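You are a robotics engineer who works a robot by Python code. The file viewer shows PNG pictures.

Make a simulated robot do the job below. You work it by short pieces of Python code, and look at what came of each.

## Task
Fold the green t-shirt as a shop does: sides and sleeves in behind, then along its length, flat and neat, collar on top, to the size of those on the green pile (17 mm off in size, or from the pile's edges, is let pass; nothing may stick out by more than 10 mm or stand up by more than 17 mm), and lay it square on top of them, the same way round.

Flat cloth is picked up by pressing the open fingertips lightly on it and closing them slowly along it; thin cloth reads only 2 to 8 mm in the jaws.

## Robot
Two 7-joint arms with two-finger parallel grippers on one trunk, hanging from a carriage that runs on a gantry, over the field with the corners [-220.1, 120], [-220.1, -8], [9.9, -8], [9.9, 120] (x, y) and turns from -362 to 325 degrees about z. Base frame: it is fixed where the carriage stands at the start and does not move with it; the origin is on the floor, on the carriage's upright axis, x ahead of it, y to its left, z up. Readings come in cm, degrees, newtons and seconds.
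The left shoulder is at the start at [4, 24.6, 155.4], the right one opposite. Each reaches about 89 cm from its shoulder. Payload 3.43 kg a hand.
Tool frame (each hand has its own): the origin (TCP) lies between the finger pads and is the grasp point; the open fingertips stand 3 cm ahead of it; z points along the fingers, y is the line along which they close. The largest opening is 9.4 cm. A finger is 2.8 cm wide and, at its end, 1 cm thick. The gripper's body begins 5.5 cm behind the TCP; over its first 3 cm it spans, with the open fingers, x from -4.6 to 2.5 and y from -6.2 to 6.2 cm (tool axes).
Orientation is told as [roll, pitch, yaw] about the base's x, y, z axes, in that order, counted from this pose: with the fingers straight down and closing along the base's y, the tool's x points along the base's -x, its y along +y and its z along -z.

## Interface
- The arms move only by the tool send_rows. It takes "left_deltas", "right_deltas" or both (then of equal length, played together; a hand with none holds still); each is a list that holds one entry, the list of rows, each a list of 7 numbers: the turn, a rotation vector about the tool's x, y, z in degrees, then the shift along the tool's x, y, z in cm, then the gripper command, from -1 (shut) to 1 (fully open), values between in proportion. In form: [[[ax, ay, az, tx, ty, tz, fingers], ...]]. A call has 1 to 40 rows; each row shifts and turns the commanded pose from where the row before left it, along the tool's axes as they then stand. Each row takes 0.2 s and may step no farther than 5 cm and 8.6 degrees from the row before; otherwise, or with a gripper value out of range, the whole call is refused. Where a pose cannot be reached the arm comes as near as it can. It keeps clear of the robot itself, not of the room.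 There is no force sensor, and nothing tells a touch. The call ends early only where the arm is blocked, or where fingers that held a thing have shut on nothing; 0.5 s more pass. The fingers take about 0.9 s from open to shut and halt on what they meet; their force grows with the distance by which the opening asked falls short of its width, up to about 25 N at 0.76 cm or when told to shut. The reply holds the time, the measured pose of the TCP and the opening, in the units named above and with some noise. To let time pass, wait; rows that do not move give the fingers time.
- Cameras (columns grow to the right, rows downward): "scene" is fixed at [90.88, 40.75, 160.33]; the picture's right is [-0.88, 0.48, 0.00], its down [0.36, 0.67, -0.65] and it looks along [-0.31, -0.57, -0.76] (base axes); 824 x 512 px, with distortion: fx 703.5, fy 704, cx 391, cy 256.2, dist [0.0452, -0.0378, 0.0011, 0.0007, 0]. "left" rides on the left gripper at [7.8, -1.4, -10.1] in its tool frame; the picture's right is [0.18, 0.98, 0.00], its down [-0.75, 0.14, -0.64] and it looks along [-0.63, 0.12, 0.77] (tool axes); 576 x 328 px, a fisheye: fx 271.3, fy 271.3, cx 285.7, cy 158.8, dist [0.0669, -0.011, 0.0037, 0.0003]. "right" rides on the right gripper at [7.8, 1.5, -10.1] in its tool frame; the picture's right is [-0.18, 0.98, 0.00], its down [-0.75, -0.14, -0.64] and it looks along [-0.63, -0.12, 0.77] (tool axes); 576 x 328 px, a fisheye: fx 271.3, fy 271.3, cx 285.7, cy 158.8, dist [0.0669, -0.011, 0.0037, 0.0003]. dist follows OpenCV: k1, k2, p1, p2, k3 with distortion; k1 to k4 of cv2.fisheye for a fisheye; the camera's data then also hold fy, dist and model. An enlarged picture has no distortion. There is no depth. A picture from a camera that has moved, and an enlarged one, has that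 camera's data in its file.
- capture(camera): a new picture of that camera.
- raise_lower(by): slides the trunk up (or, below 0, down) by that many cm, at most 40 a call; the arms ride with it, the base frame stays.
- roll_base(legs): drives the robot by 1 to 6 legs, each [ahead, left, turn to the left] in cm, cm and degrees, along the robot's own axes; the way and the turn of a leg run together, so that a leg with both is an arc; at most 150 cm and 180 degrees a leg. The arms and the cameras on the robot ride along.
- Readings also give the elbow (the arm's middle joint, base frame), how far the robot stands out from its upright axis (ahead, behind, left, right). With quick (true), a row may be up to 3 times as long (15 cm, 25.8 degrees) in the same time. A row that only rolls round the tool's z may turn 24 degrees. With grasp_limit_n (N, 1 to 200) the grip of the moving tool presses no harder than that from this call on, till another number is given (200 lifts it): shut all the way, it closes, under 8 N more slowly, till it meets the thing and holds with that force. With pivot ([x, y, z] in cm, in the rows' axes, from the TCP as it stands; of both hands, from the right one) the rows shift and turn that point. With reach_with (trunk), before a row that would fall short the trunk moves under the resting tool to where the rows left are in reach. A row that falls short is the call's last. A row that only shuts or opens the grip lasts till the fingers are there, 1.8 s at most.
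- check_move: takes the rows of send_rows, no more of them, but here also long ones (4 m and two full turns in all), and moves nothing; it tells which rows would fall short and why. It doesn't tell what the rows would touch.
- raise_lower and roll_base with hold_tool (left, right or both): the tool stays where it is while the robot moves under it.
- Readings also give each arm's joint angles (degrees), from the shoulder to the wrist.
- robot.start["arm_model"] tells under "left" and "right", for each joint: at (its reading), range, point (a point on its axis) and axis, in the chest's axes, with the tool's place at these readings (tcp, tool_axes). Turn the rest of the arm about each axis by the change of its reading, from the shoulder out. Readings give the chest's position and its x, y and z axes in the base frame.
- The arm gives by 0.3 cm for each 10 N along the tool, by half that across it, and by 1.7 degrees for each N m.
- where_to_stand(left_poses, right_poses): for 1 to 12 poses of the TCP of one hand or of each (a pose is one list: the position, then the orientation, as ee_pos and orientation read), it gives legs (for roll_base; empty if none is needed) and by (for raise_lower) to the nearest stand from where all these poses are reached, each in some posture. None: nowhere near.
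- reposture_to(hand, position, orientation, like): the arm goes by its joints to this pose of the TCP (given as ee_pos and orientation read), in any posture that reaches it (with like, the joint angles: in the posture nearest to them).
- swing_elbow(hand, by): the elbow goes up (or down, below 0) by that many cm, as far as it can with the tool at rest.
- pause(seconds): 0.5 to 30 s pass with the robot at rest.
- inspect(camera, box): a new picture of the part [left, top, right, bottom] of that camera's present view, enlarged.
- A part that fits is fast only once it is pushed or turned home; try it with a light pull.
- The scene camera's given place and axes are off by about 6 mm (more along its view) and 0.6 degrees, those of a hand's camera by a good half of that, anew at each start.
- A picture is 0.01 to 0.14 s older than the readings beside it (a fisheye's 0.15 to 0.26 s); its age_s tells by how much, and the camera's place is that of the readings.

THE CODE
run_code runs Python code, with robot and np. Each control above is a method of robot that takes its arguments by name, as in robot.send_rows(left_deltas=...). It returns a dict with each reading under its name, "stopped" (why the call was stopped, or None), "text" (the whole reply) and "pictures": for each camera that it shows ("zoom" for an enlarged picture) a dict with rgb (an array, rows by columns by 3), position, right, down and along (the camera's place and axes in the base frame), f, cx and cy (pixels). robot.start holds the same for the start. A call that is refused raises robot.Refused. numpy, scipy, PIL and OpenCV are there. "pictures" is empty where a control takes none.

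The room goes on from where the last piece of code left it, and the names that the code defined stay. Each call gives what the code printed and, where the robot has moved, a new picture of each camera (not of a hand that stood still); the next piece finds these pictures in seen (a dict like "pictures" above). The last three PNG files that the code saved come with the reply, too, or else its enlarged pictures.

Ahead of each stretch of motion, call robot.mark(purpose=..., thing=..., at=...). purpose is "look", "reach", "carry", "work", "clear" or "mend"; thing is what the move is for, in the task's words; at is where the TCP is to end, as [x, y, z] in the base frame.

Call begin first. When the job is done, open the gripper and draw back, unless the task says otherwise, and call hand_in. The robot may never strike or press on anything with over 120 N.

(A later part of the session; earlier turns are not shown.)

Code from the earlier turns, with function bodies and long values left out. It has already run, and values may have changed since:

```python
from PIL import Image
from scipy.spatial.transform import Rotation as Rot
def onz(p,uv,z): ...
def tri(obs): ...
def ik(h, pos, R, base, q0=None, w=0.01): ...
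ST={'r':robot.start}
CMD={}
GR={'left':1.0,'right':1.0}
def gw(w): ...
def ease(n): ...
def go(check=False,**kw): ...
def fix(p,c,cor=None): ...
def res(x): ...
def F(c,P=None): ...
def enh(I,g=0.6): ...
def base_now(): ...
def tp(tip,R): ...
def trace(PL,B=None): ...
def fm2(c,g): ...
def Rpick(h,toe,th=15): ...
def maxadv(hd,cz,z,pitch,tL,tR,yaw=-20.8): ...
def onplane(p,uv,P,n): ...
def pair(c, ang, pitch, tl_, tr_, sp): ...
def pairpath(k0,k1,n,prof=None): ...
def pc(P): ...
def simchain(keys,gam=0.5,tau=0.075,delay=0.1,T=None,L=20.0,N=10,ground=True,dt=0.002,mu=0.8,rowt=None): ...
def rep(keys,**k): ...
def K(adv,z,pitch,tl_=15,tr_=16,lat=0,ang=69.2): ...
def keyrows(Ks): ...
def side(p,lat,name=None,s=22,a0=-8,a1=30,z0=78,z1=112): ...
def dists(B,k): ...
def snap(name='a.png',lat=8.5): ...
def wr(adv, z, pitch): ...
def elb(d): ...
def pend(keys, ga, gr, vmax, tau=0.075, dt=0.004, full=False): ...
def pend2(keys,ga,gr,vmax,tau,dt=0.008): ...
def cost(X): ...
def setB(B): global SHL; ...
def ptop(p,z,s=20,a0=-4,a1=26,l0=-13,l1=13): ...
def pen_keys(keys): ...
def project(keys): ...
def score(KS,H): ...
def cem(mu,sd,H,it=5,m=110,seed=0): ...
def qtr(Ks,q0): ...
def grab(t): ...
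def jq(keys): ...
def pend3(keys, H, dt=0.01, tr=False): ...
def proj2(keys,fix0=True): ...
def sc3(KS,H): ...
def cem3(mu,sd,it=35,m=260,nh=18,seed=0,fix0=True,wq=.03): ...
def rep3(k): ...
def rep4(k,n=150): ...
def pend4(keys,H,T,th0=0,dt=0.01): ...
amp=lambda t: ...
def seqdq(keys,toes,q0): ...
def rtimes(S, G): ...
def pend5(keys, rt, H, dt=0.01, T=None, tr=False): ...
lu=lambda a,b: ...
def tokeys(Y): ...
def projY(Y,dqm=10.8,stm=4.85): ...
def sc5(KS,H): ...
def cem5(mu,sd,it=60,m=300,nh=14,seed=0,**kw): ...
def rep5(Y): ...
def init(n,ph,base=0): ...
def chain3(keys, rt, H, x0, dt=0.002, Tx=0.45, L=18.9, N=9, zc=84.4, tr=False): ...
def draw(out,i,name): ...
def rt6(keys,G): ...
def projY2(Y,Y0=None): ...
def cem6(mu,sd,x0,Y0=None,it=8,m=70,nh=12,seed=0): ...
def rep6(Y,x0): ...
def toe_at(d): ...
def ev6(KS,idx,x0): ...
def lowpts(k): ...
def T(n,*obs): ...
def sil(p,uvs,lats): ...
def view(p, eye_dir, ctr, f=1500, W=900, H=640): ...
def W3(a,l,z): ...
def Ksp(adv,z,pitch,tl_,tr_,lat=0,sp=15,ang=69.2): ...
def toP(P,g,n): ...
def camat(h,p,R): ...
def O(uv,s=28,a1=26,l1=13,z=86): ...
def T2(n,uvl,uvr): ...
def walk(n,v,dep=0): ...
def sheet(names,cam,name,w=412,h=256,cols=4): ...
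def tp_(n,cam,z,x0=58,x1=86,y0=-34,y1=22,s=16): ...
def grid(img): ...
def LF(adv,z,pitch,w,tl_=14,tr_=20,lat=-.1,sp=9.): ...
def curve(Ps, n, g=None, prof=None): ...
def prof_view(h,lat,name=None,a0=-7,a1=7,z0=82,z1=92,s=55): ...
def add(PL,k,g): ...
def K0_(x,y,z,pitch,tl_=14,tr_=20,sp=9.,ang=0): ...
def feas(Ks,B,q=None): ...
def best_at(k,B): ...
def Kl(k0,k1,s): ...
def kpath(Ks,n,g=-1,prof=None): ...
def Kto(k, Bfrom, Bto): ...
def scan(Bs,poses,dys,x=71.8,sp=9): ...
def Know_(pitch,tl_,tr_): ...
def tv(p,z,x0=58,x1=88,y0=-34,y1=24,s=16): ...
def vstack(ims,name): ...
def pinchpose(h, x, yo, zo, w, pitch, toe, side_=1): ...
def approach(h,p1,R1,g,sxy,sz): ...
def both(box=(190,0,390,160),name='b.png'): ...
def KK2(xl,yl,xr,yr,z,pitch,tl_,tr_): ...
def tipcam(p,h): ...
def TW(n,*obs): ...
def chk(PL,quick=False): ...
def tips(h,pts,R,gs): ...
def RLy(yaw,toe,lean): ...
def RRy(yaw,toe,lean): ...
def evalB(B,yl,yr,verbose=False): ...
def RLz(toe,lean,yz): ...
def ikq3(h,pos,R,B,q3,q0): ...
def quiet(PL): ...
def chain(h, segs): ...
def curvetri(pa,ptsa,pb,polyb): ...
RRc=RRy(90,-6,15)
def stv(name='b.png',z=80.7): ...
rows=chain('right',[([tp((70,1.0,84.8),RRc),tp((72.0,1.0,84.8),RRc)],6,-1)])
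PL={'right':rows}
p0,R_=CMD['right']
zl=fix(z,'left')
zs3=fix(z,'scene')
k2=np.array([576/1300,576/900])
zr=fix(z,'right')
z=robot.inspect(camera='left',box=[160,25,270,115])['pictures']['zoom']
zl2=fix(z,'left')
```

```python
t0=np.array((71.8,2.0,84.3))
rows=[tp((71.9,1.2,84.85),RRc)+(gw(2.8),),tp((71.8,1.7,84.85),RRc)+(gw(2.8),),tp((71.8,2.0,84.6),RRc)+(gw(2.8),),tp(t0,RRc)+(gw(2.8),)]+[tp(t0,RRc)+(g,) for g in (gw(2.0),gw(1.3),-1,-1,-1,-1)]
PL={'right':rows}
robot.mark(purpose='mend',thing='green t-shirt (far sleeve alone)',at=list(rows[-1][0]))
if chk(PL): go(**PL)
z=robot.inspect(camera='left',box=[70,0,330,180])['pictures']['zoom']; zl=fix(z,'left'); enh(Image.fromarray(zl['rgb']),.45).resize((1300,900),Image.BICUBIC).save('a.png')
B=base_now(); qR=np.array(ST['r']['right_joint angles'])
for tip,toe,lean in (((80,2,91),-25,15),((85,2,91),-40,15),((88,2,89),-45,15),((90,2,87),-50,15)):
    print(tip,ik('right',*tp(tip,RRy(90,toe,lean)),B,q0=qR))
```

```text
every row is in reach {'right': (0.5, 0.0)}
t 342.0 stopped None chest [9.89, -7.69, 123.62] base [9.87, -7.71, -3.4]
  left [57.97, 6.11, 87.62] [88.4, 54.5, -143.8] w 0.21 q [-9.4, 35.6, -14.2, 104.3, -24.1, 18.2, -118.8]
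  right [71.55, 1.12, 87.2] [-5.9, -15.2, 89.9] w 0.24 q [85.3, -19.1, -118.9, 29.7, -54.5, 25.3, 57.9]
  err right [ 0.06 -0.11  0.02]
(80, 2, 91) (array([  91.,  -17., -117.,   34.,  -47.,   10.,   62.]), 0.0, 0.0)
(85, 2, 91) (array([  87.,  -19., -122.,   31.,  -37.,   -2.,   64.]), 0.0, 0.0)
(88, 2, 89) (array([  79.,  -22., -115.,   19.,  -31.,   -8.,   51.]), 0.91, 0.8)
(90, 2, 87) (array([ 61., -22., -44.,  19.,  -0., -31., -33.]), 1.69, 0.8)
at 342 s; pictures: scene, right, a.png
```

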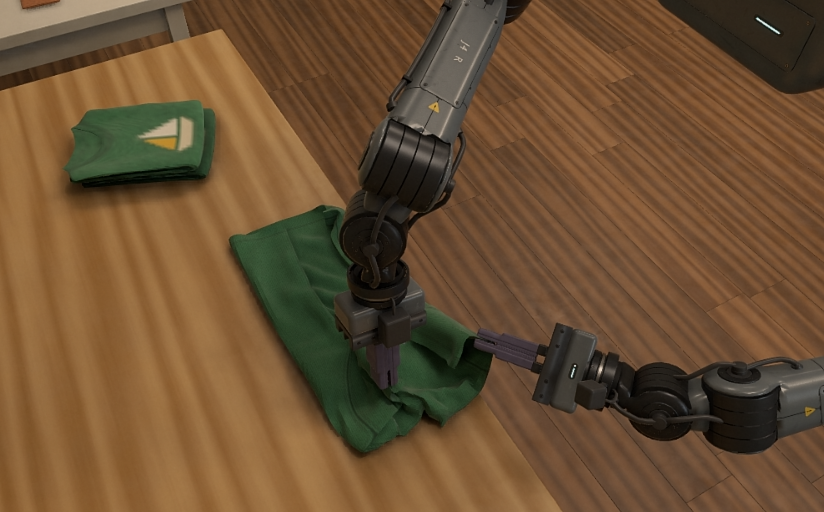

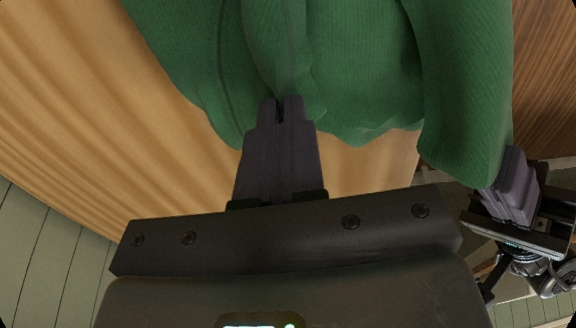

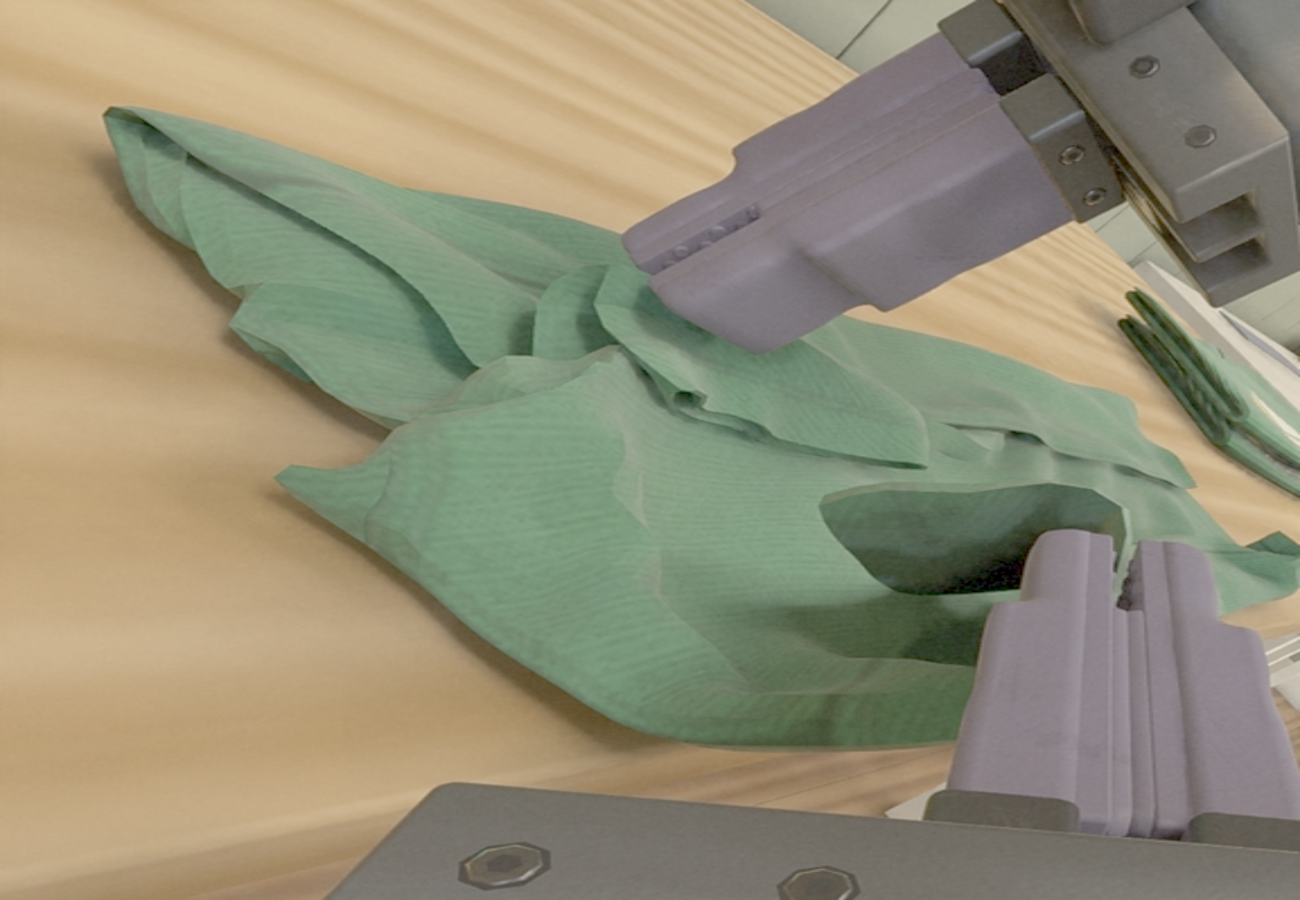

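```python
RRo=RRy(90,-36,15)
rows=chain('right',[([tp((73.5,2,89),RRy(90,-10,15)),tp((80,2.5,92.5),RRy(90,-28,15)),tp((85,2.8,92.5),RRo)],14,-1)])
PL={'right':rows}
robot.mark(purpose='mend',thing='green t-shirt (draw the bunched neck flat)',at=list(rows[-1][0]))
if chk(PL): go(**PL)
z=robot.inspect(camera='left',box=[30,0,330,200])['pictures']['zoom']; zl=fix(z,'left'); enh(Image.fromarray(zl['rgb']),.45).resize((1300,900),Image.BICUBIC).save('a.png')
zs=stv()
```

```text
every row is in reach {'right': (1.3, 3.0)}
t 345.3 stopped None chest [9.89, -7.7, 123.68] base [9.87, -7.71, -3.4]
  left [57.97, 6.1, 87.66] [88.4, 54.5, -143.9] w 0.21 q [-9.4, 35.6, -14.2, 104.2, -24.1, 18.2, -118.8]
  right [83.19, 2.07, 94.91] [-35.9, -14.9, 90.1] w 0.24 q [89.3, -23.8, -132.2, 24.3, -36.7, 11.9, 71.2]
  err right [-0.05 -0.1   0.07]
at 346 s; pictures: scene, right, a.png, b.png
```

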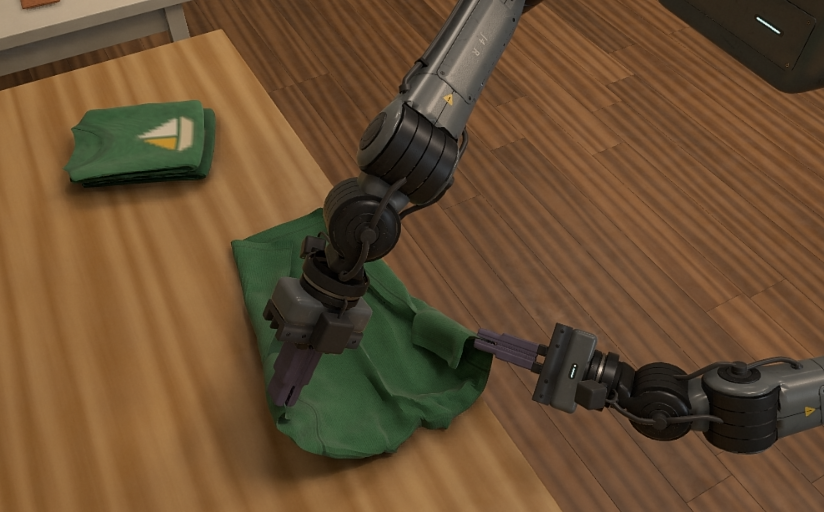

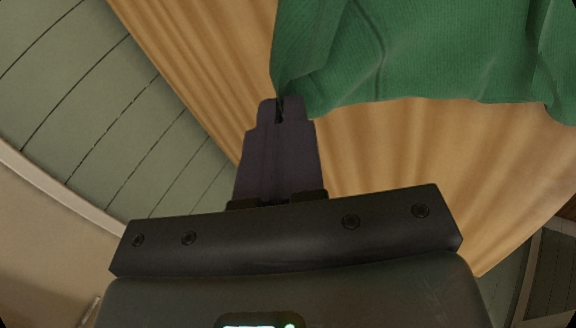

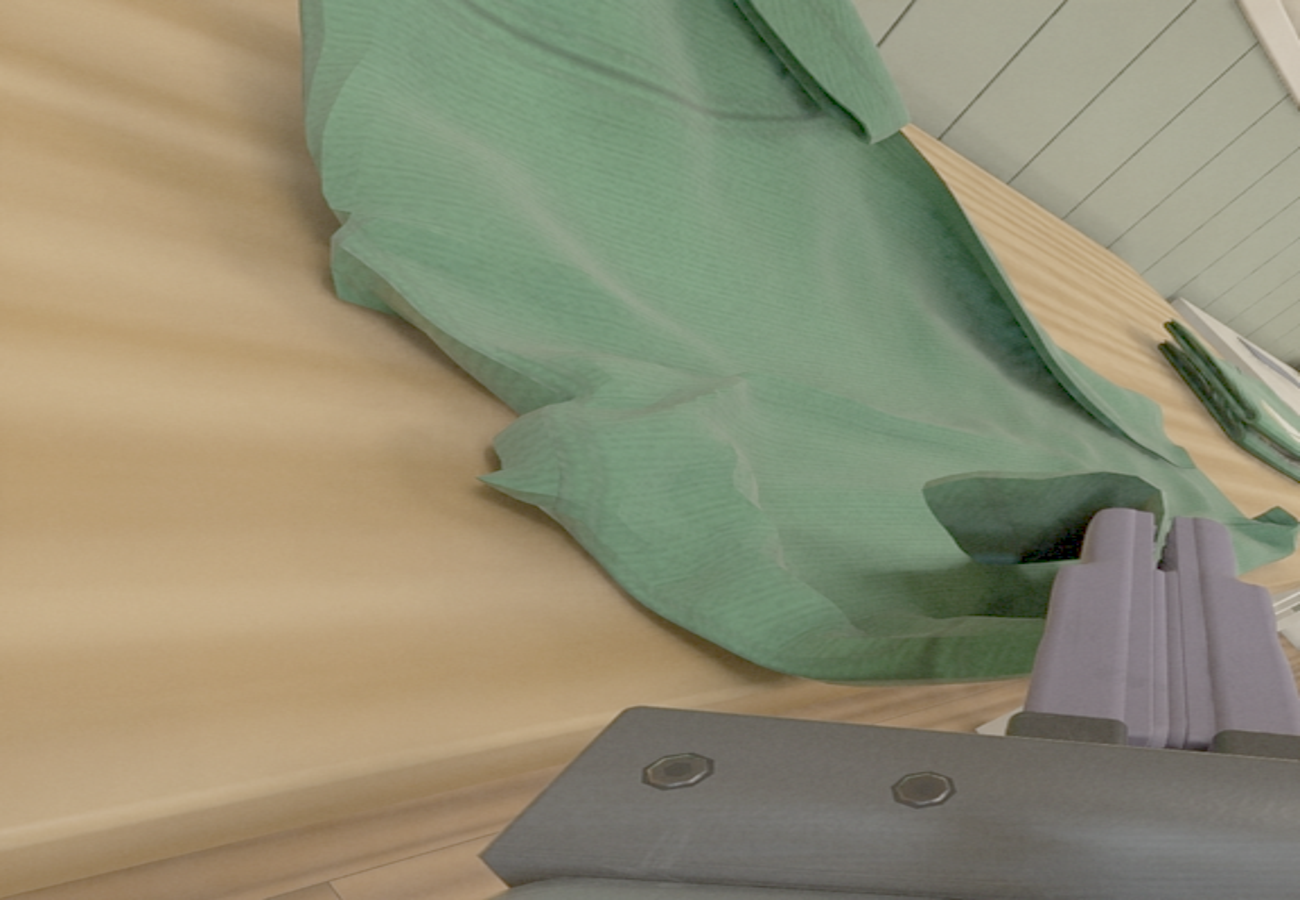

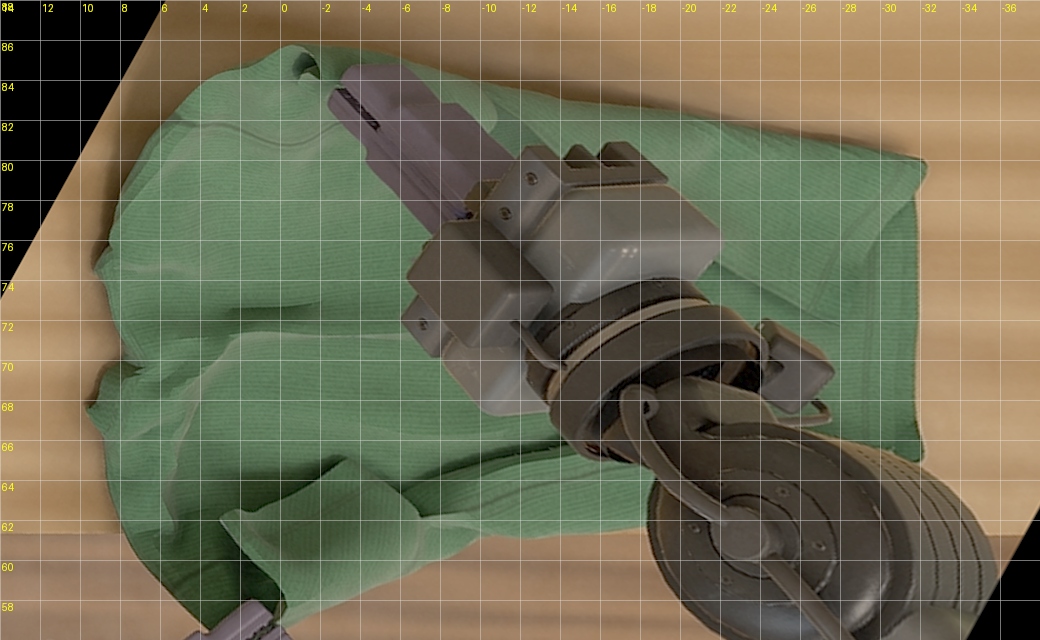

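```python
for tip,toe,lean in (((88,2.0,92),-45,22),((88,2.0,92),-50,28),((89,2,91.5),-55,30)):
    rows=chain('right',[([tp(tip,RRy(90,toe,lean))],6,-1)]); print(tip,toe,lean,quiet({'right':rows}), ik('right',*rows[-1][:2],base_now(),q0=ST['r']['right_joint angles']))
z=robot.inspect(camera='scene',box=[330,330,490,470])['pictures']['zoom']; zs3=fix(z,'scene'); enh(Image.fromarray(zs3['rgb']),.45).save('c.png')
```

```text
(88, 2.0, 92) -45 22 every row is in reach (array([  87.,  -19., -131.,   28.,  -26.,    0.,   74.]), 0.0, 0.0)
(88, 2.0, 92) -50 28 every row is in reach (array([  87.,  -14., -129.,   39.,  -19.,  -10.,   78.]), 0.0, 0.0)
(89, 2, 91.5) -55 30 every row is in reach (array([  84.,  -16., -131.,   35.,  -15.,  -14.,   79.]), 0.0, 0.0)
at 346 s; pictures: scene, c.png
```

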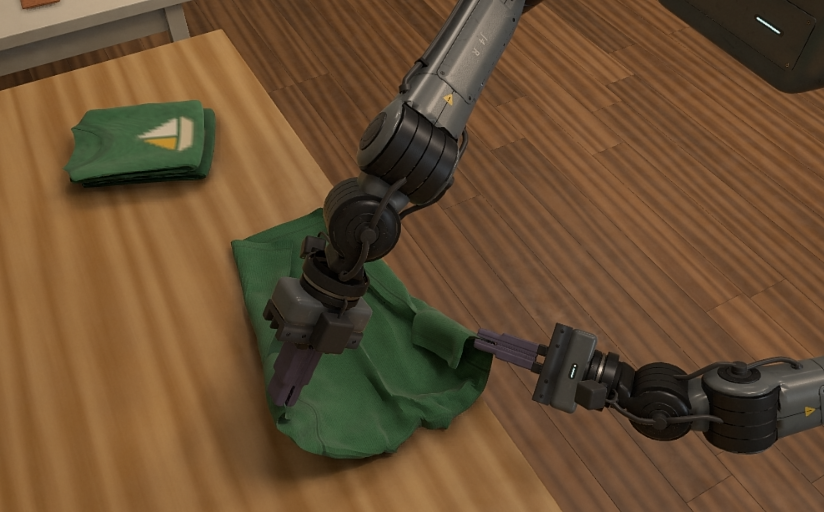

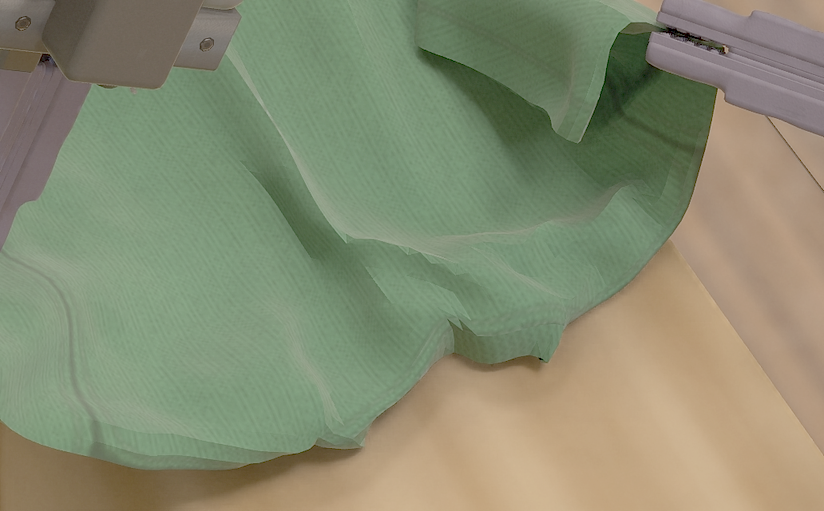

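```python
rows=chain('right',[([tp((88.5,2.0,92),RRy(90,-48,25))],6,-1)])
PL={'right':rows}
robot.mark(purpose='mend',thing='green t-shirt (draw the back panel flat)',at=list(rows[-1][0]))
if chk(PL): go(**PL)
z=robot.inspect(camera='left',box=[30,0,330,200])['pictures']['zoom']; zl=fix(z,'left'); enh(Image.fromarray(zl['rgb']),.45).resize((1300,900),Image.BICUBIC).save('a.png')
zs=stv()
```

```text
every row is in reach {'right': (0.9, 4.0)}
t 347.4 stopped None chest [9.89, -7.68, 123.68] base [9.87, -7.71, -3.4]
  left [57.97, 6.12, 87.62] [88.4, 54.5, -143.8] w 0.21 q [-9.4, 35.6, -14.2, 104.2, -24.1, 18.2, -118.9]
  right [86.27, 1.03, 93.88] [-47.8, -25.0, 89.9] w 0.24 q [83.6, -14.6, -117.5, 31.5, -24.6, -8.5, 63.2]
  err right [-0.   -0.12  0.06]
at 348 s; pictures: scene, right, a.png, b.png
```

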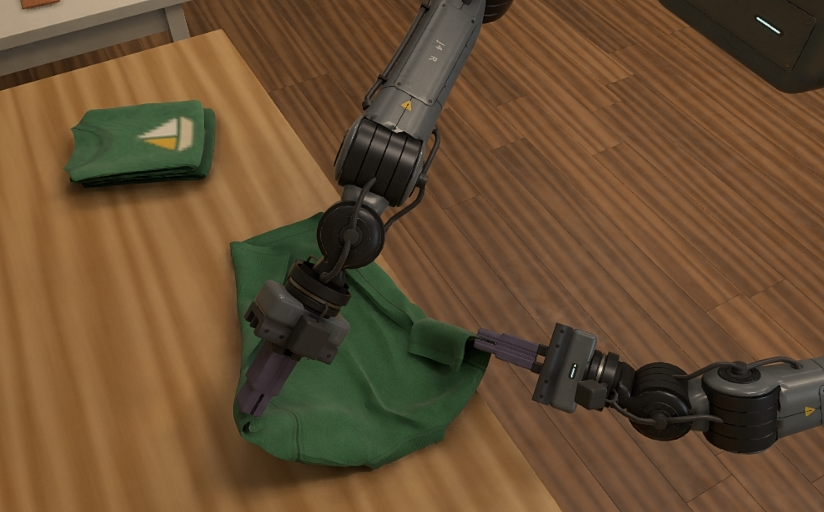

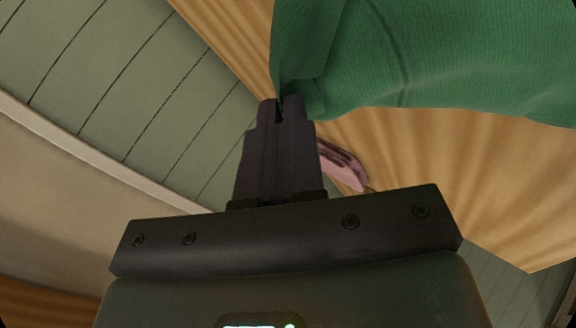

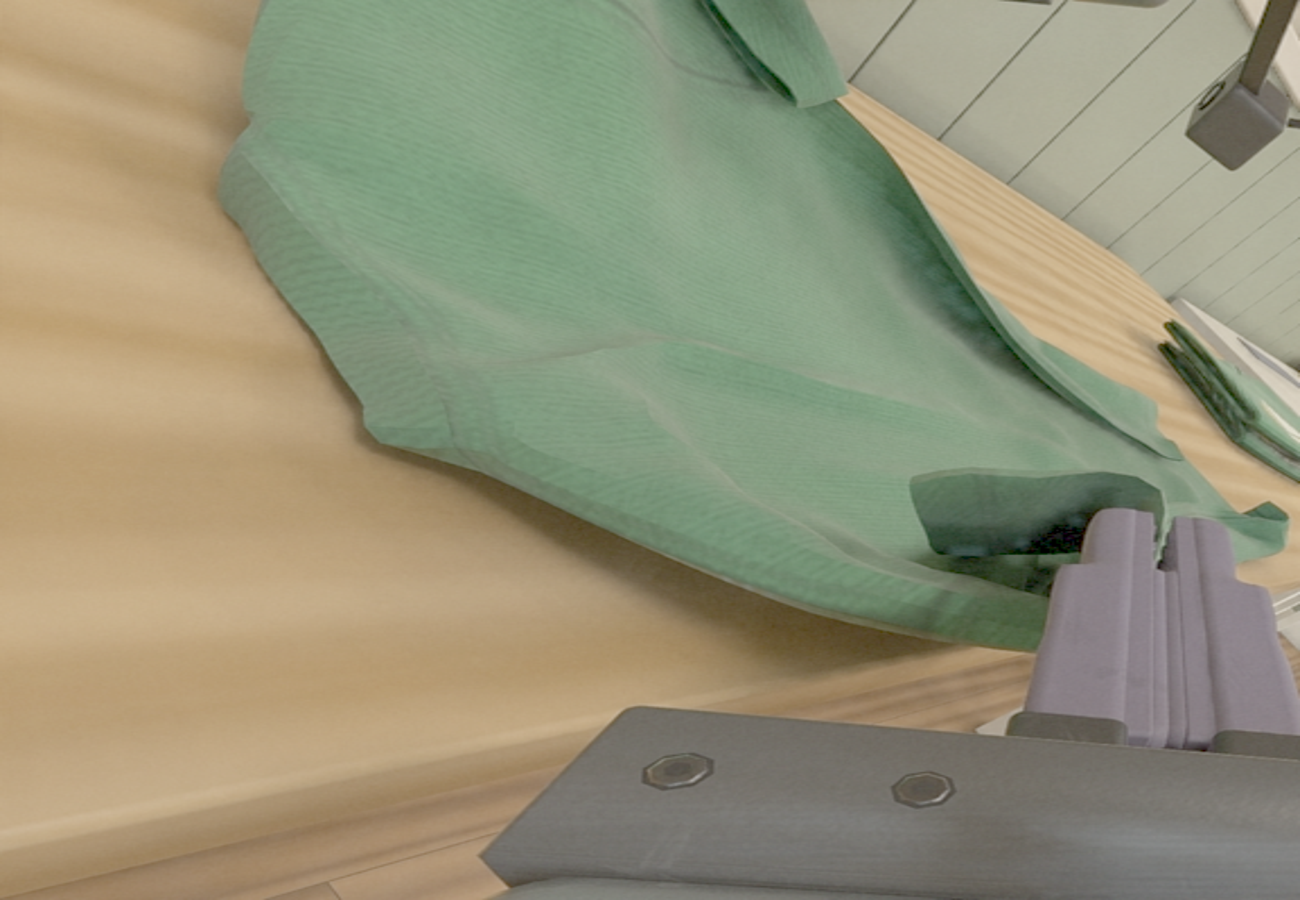

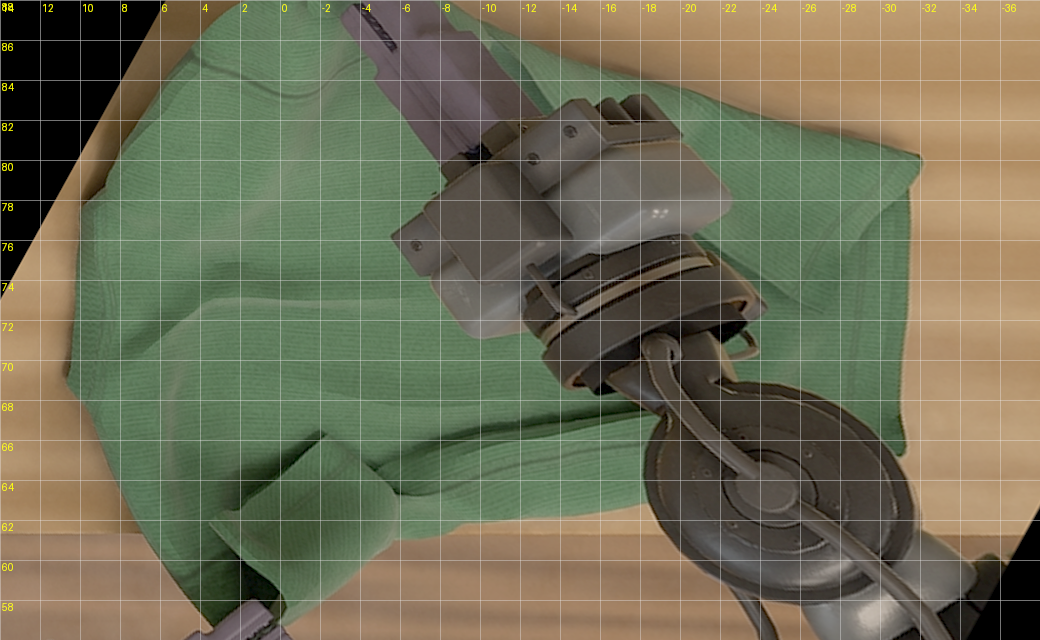

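```python
from scipy.interpolate import CubicSpline
def through(h,keys,n,g,prof=None):
    # keys: [(tip,R)...] passed through, starting from the present command
    p0,R0_=CMD[h]; pts=np.array([p0+3*R0_[:,2]]+[np.array(k[0],float) for k in keys]); rv=np.array([np.zeros(3)]+[Rot.from_matrix(R0_.T@k[1]).as_rotvec() for k in keys])
    d=np.r_[0,np.cumsum(np.linalg.norm(np.diff(pts,axis=0),axis=1)+8*np.linalg.norm(np.diff(rv,axis=0),axis=1)+1e-3)]; d/=d[-1]
    cp=CubicSpline(d,pts,bc_type='natural'); cr=CubicSpline(d,rv,bc_type='natural'); g0=GR[h]; o=[]
    for s in (ease(n) if prof is None else prof):
        R_=R0_@Rot.from_rotvec(cr(s)).as_matrix(); o.append(tp(cp(s),R_)+(g0+(g-g0)*min(1,1.5*s),))
    return o
rows=through('right',[((82,2.3,93.0),RRy(90,-32,20)),((75,2.4,90),RRy(90,-12,16)),((70.3,2.4,85.5),RRy(90,2,15)),((69.4,2.3,83.0),RRy(90,5,15))],16,-1)
PL={'right':rows}; trace(PL)
robot.mark(purpose='work',thing='green t-shirt (far sleeve in)',at=list(rows[-1][0]))
if chk(PL): go(**PL)
z=robot.inspect(camera='left',box=[30,0,330,200])['pictures']['zoom']; zl=fix(z,'left'); enh(Image.fromarray(zl['rgb']),.45).resize((1300,900),Image.BICUBIC).save('a.png')
zs=stv()
```

```text
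[(17.4, 0), (17.8, 0), (17.0, 0), (17.3, 0), (16.6, 0), (15.7, 0), (15.2, 0), (14.8, 0), (13.2, 0), (13.2, 0), (11.6, 0), (10.0, 0), (9.3, 0), (7.7, 0.22), (8.5, 0.43), (7.6, 0.52)]
{'left': array([  -9.4,   35.6,  -14.2,  104.2,  -24.1,   18.2, -118.9]), 'right': array([  90.,  -22., -146.,   35.,  -29.,   51.,   85.])}
every row is in reach {'right': (1.8, 4.4)}
t 351.5 stopped None chest [9.89, -7.69, 123.71] base [9.87, -7.71, -3.4]
  left [57.98, 6.12, 87.62] [88.4, 54.5, -143.8] w 0.21 q [-9.4, 35.6, -14.3, 104.1, -24.1, 18.3, -118.9]
  right [69.59, 1.32, 85.9] [4.8, -15.0, 90.0] w 0.21 q [87.9, -23.5, -147.0, 30.4, -30.9, 52.8, 82.7]
  err right [-0.07 -0.21  0.01]
at 351 s; pictures: scene, right, a.png, b.png
```

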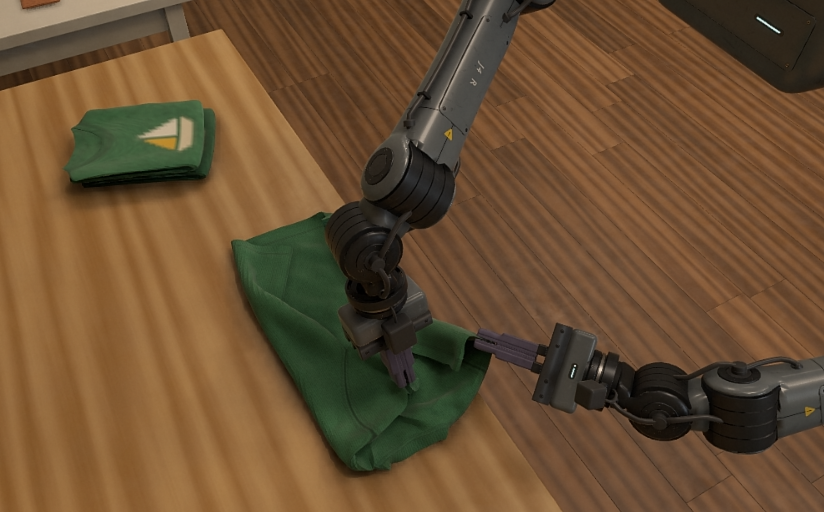

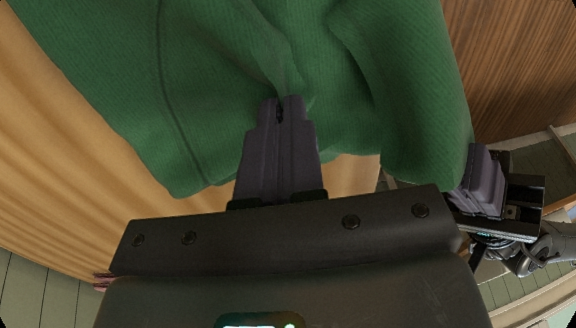

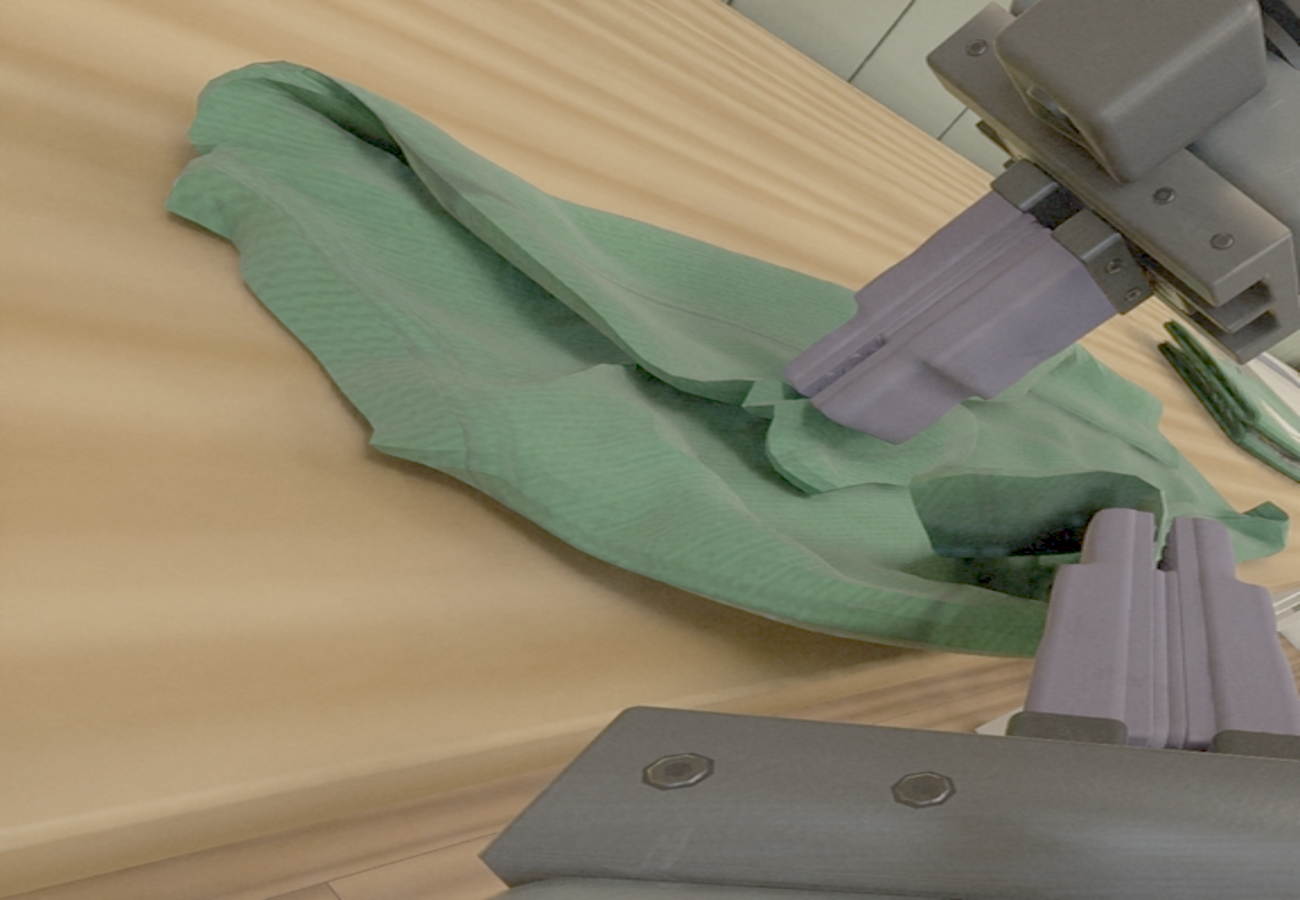

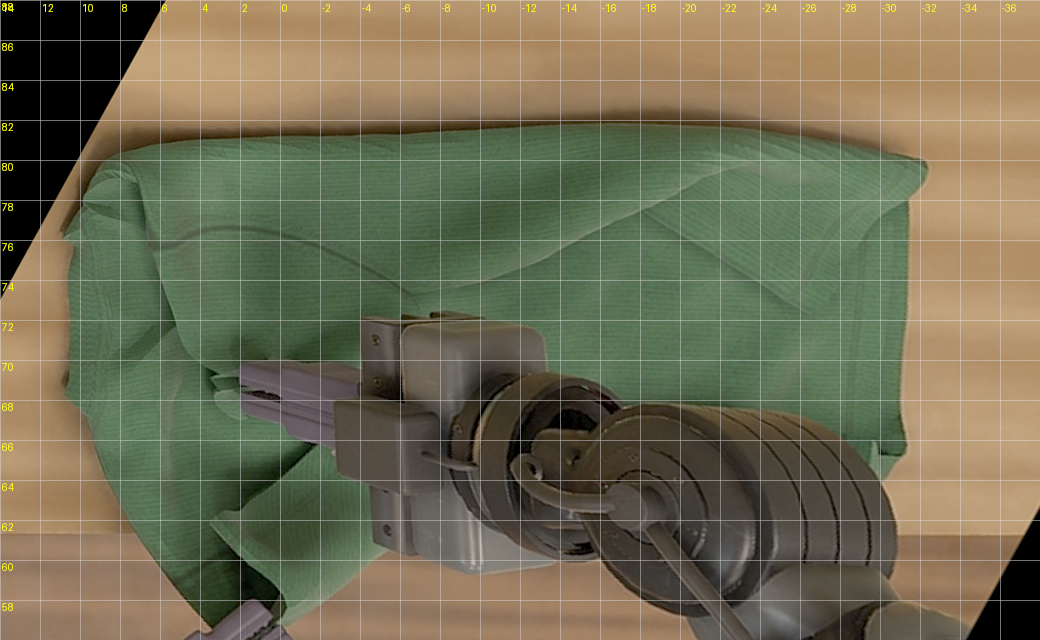

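```python
Rk=RRy(90,2,15)
rows=through('right',[((68.7,2.2,82.3),Rk),((68.8,2.1,81.35),Rk)],4,-1)
rows+=[tp((68.8,2.1,81.3),Rk)+(gw(2.2),)]*3
c0,g0=CMD['right'],GR['right']; CMD['right']=rows[-1][:2]; GR['right']=rows[-1][2]
RRh=RRy(0,-8,20)
rows+=through('right',[((69.2,1.2,85.5),RRy(88,-2,15)),((71.5,-12,90),RRy(48,-8,16)),((73.2,-26.5,86.0),RRh)],18,gw(2.6))
CMD['right'],GR['right']=c0,g0
PL={'right':rows}; trace(PL)
robot.mark(purpose='reach',thing='green t-shirt (far flap hem corner)',at=list(rows[-1][0]))
if chk(PL): go(**PL)
z=robot.inspect(camera='right',box=[170,0,430,200])['pictures']['zoom']; zr=fix(z,'right'); enh(Image.fromarray(zr['rgb']),.5).resize((1170,900),Image.BICUBIC).save('a.png')
zs=stv()
```

```text
[(7.5, 0.27), (7.5, 0), (6.9, 0), (5.7, 0), (5.7, 0), (5.7, 0), (5.7, 0), (6.8, 0), (8.2, 0), (8.9, 0), (10.5, 0), (11.0, 0), (12.1, 0), (15.0, 0), (15.9, 0), (18.7, 0), (19.8, 0), (21.8, 0), (23.8, 0), (25.7, 0), (26.7, 0), (28.2, 0), (30.2, 0), (31.8, 0), (32.6, 0)]
{'left': array([  -9.4,   35.6,  -14.3,  104.1,  -24.1,   18.3, -118.9]), 'right': array([  95.,   25., -122.,   67.,  -43.,   24.,  140.])}
every row is in reach {'right': (2.4, 7.4)}
t 361.5 stopped None chest [9.89, -7.68, 123.69] base [9.87, -7.71, -3.4]
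  left [57.98, 6.13, 87.62] [88.4, 54.5, -143.8] w 0.21 q [-9.4, 35.6, -14.2, 104.2, -24.1, 18.2, -118.9]
  right [72.76, -27.59, 88.79] [20.1, -7.2, -2.6] w 2.52 q [87.4, 27.2, -105.6, 63.7, -55.5, 16.7, 129.3]
  err right [-0.02 -0.07 -0.  ]
at 362 s; pictures: scene, right, a.png, b.png
```

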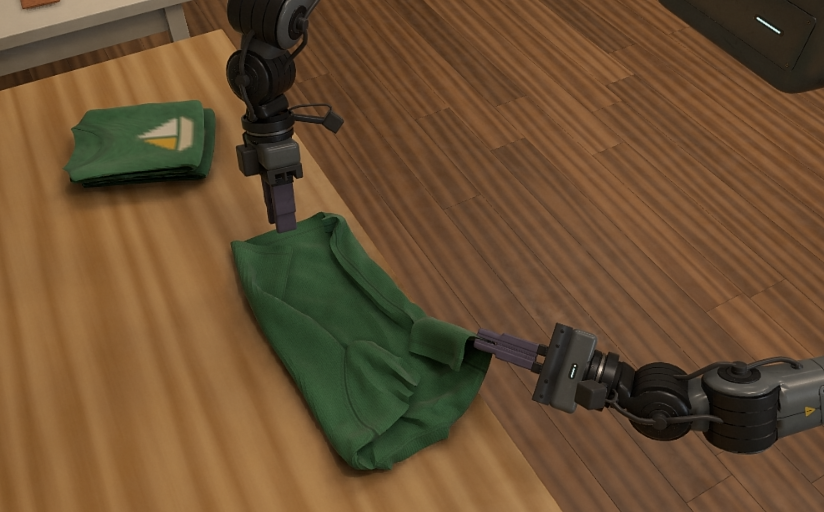

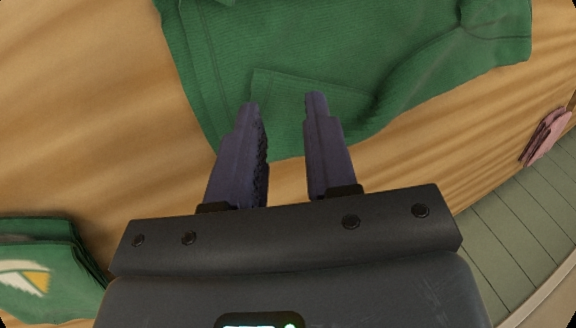

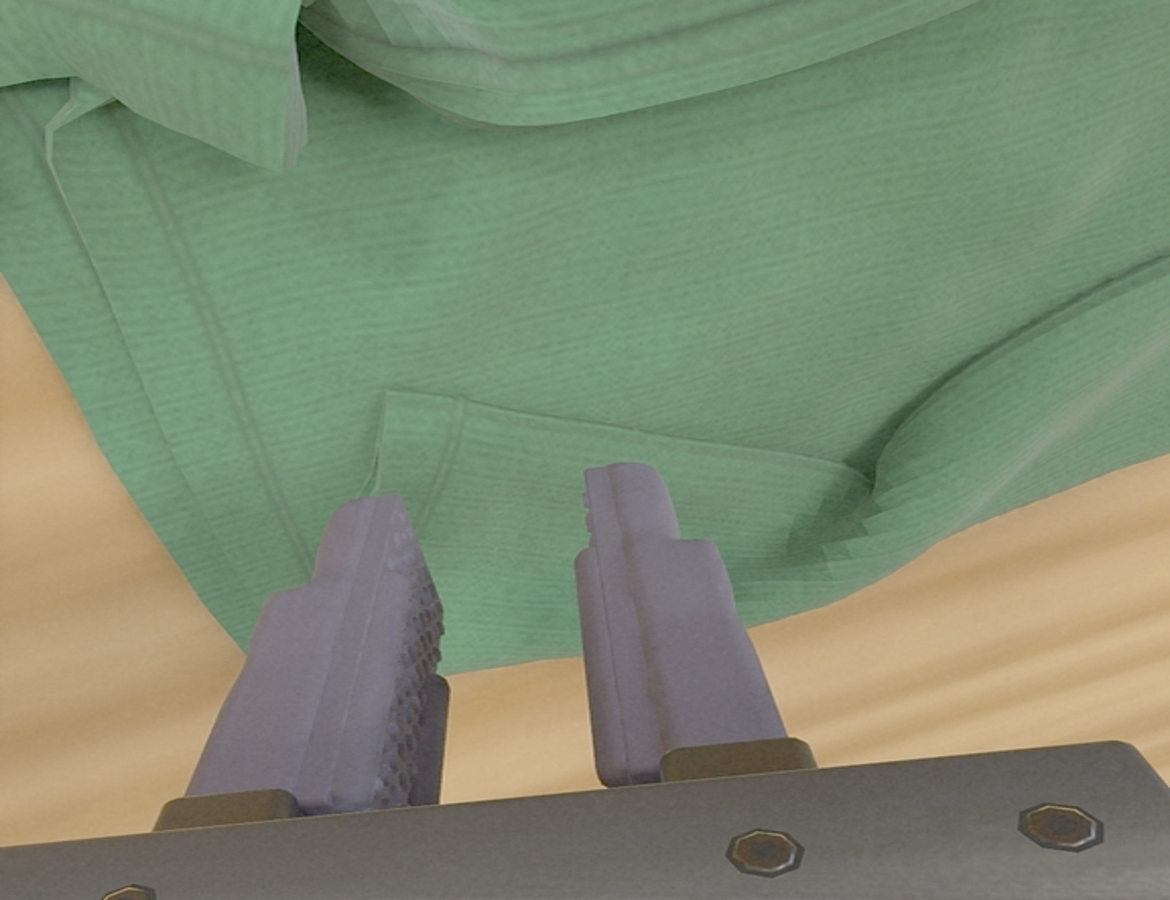

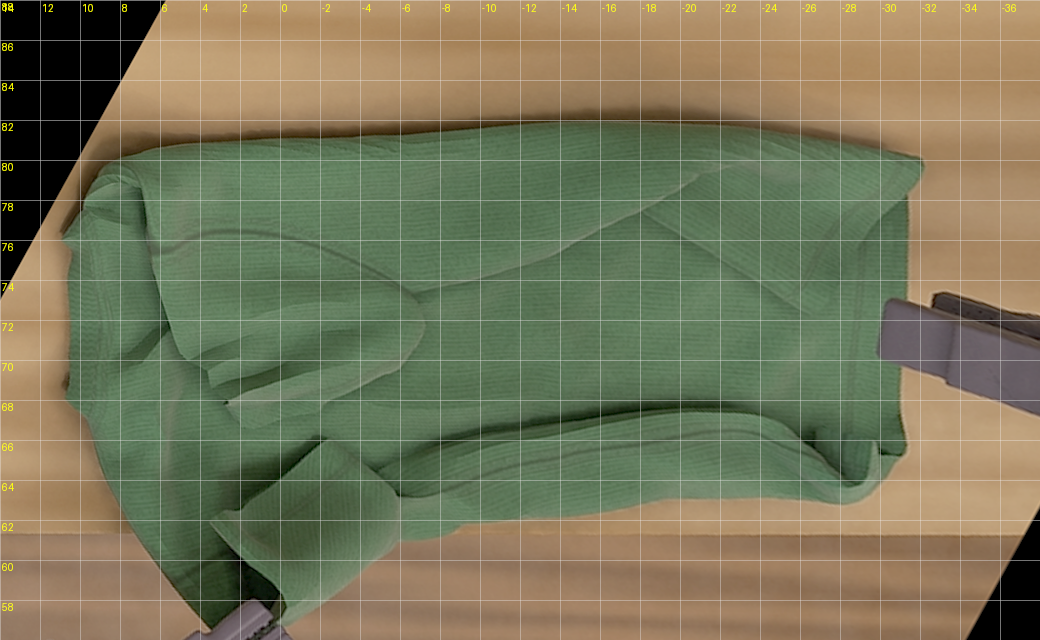

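```python
k3=np.array([576/1170,576/900]); print(zr['rgb'].shape)
P_=onz(zr,np.array([(385,393),(378,455),(362,497),(870,480),(285,168),(303,130),(300,25)])*k3,80.5); print(P_.round(2))
zr_a=zr
tv(F('right'),80.5,60,84,-36,-12,36).save('a.png')
```

```text
(576, 576, 3)
[[ 72.34 -26.85  80.5 ]
 [ 73.83 -27.45  80.5 ]
 [ 74.83 -28.1   80.5 ]
 [ 79.51 -16.14  80.5 ]
 [ 67.49 -27.    80.5 ]
 [ 66.97 -26.53  80.5 ]
 [ 65.49 -26.04  80.5 ]]
at 362 s; pictures: a.png
```

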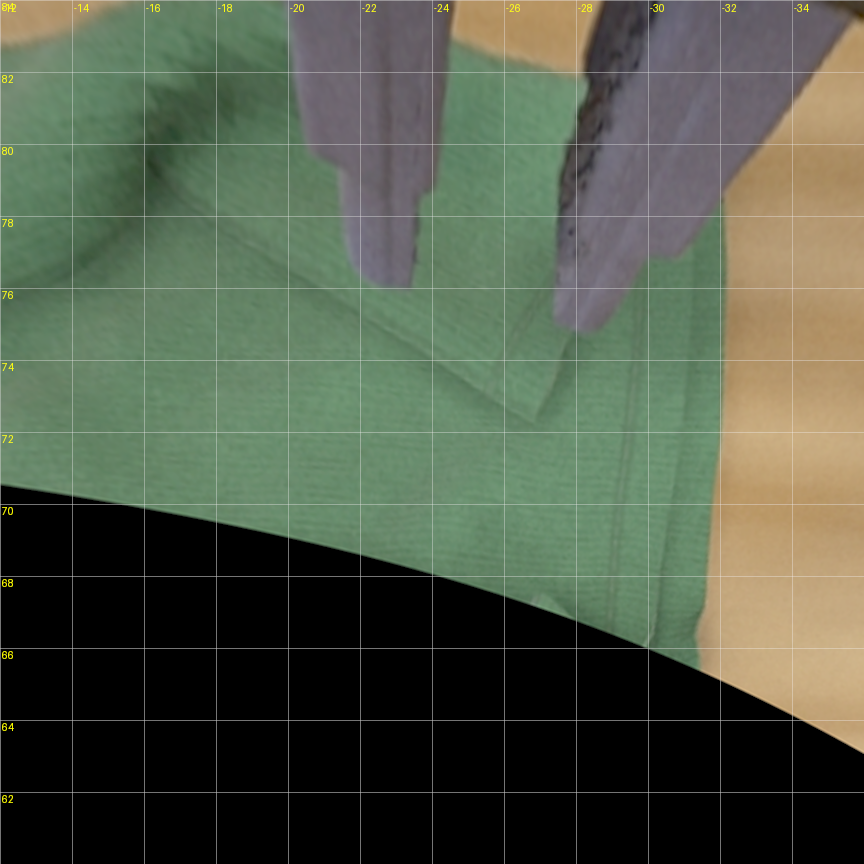

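```python
Rz_=lambda a: Rot.from_euler('z',a,degrees=True).as_matrix()
RRe=Rz_(-26)@RRy(0,0,4); t0=np.array((73.8,-26.75,80.3))
rows=through('right',[(t0+[0,-0.1,1.6],RRe),(t0,RRe)],9,gw(2.3))
rows+=[tp(t0,RRe)+(g,) for g in (gw(2.3),gw(1.8),gw(1.3),-1,-1,-1,-1)]
PL={'right':rows}
robot.mark(purpose='reach',thing='green t-shirt (far flap hem corner)',at=list(rows[-1][0]))
if chk(PL): go(**PL)
z=robot.inspect(camera='right',box=[190,10,370,170])['pictures']['zoom']; zr=fix(z,'right'); enh(Image.fromarray(zr['rgb']),.5).resize((900,800),Image.BICUBIC).save('a.png')
z=robot.inspect(camera='scene',box=[220,190,360,290])['pictures']['zoom']; zs2=fix(z,'scene'); enh(Image.fromarray(zs2['rgb']),.5).save('b.png')
```

```text
every row is in reach {'right': (1.2, 6.9)}
t 370.1 stopped None chest [9.92, -7.69, 123.69] base [9.87, -7.71, -3.4]
  left [58.02, 6.11, 87.64] [88.5, 54.5, -143.8] w 0.21 q [-9.4, 35.6, -14.2, 104.2, -24.1, 18.2, -118.9]
  right [73.74, -26.94, 83.48] [4.1, -0.1, -26.0] w 0.48 q [82.6, 6.7, -110.5, 35.5, -67.7, 15.0, 145.9]
  err right [ 0.03 -0.    0.19]
at 370 s; pictures: scene, right, a.png, b.png
```

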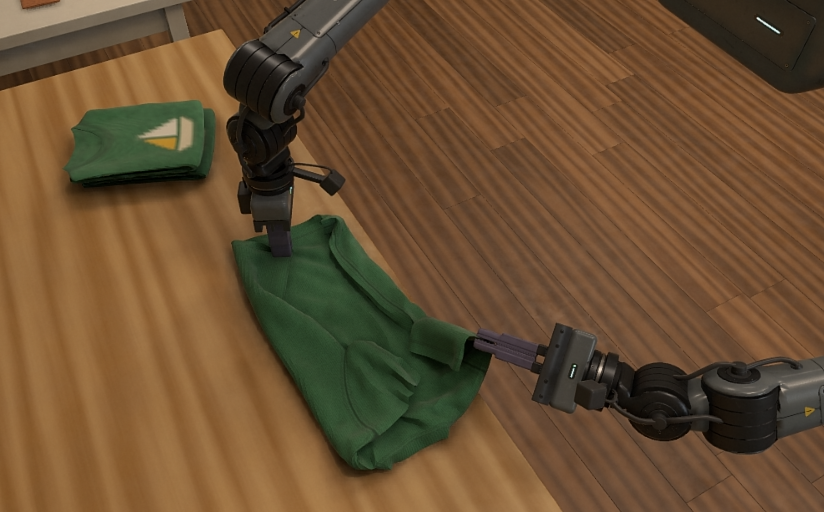

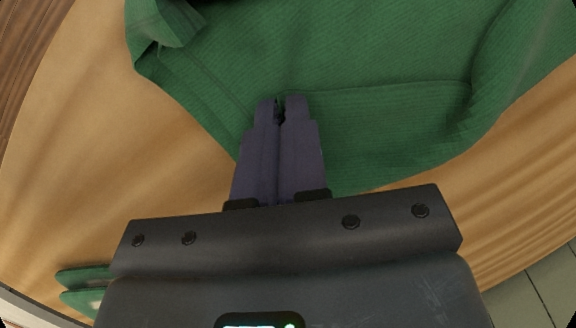

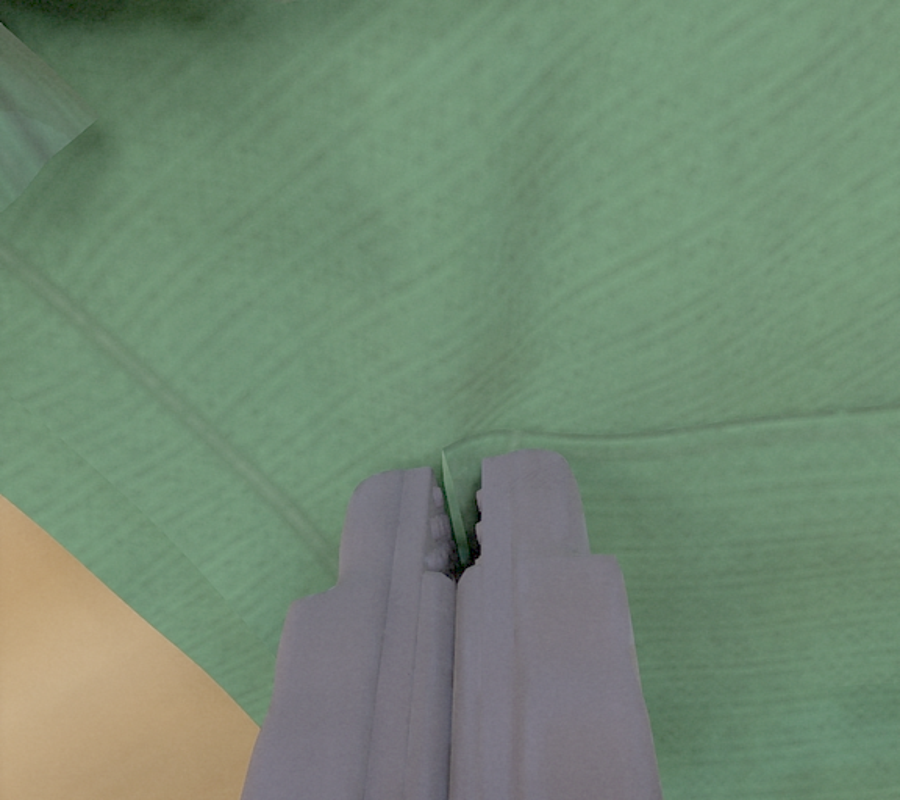

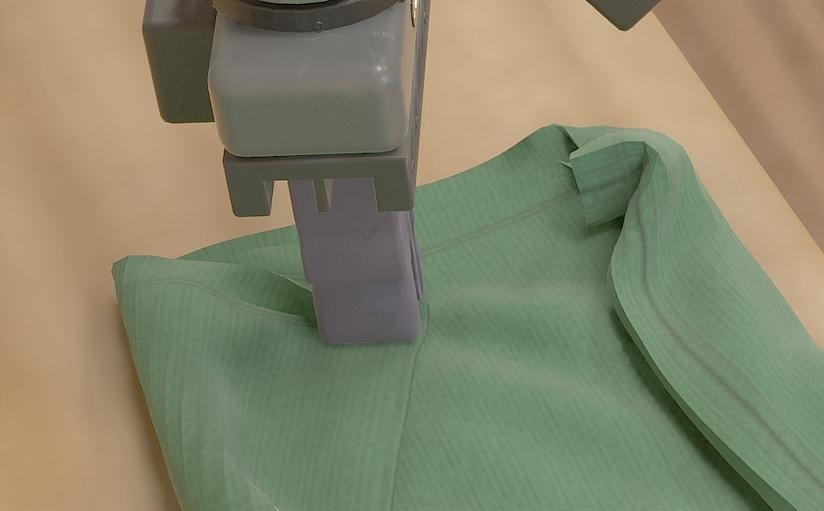

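```python
rows=through('right',[(t0+[-0.1,-0.3,2.2],RRe)],4,-1)
robot.mark(purpose='work',thing='green t-shirt (far flap: hem corner in)',at=list(tp((71.7,-29.8,81.2),RRy(0,-8,30))[0]))
go(right=rows)
z=robot.inspect(camera='right',box=[190,10,370,170])['pictures']['zoom']; zr=fix(z,'right'); enh(Image.fromarray(zr['rgb']),.5).resize((900,800),Image.BICUBIC).save('a.png')
z=robot.inspect(camera='scene',box=[220,190,360,290])['pictures']['zoom']; zs2=fix(z,'scene'); enh(Image.fromarray(zs2['rgb']),.5).save('b.png')
```

```text
t 371.4 stopped None chest [9.89, -7.69, 123.69] base [9.87, -7.71, -3.4]
  left [57.97, 6.11, 87.63] [88.4, 54.5, -143.8] w 0.21 q [-9.4, 35.6, -14.2, 104.2, -24.1, 18.2, -118.9]
  right [73.54, -27.3, 85.53] [3.8, 0.0, -26.1] w 0.24 q [85.5, 9.0, -111.4, 40.7, -68.5, 15.5, 148.4]
  err right [-0.07 -0.06  0.04]
at 371 s; pictures: scene, right, a.png, b.png
```

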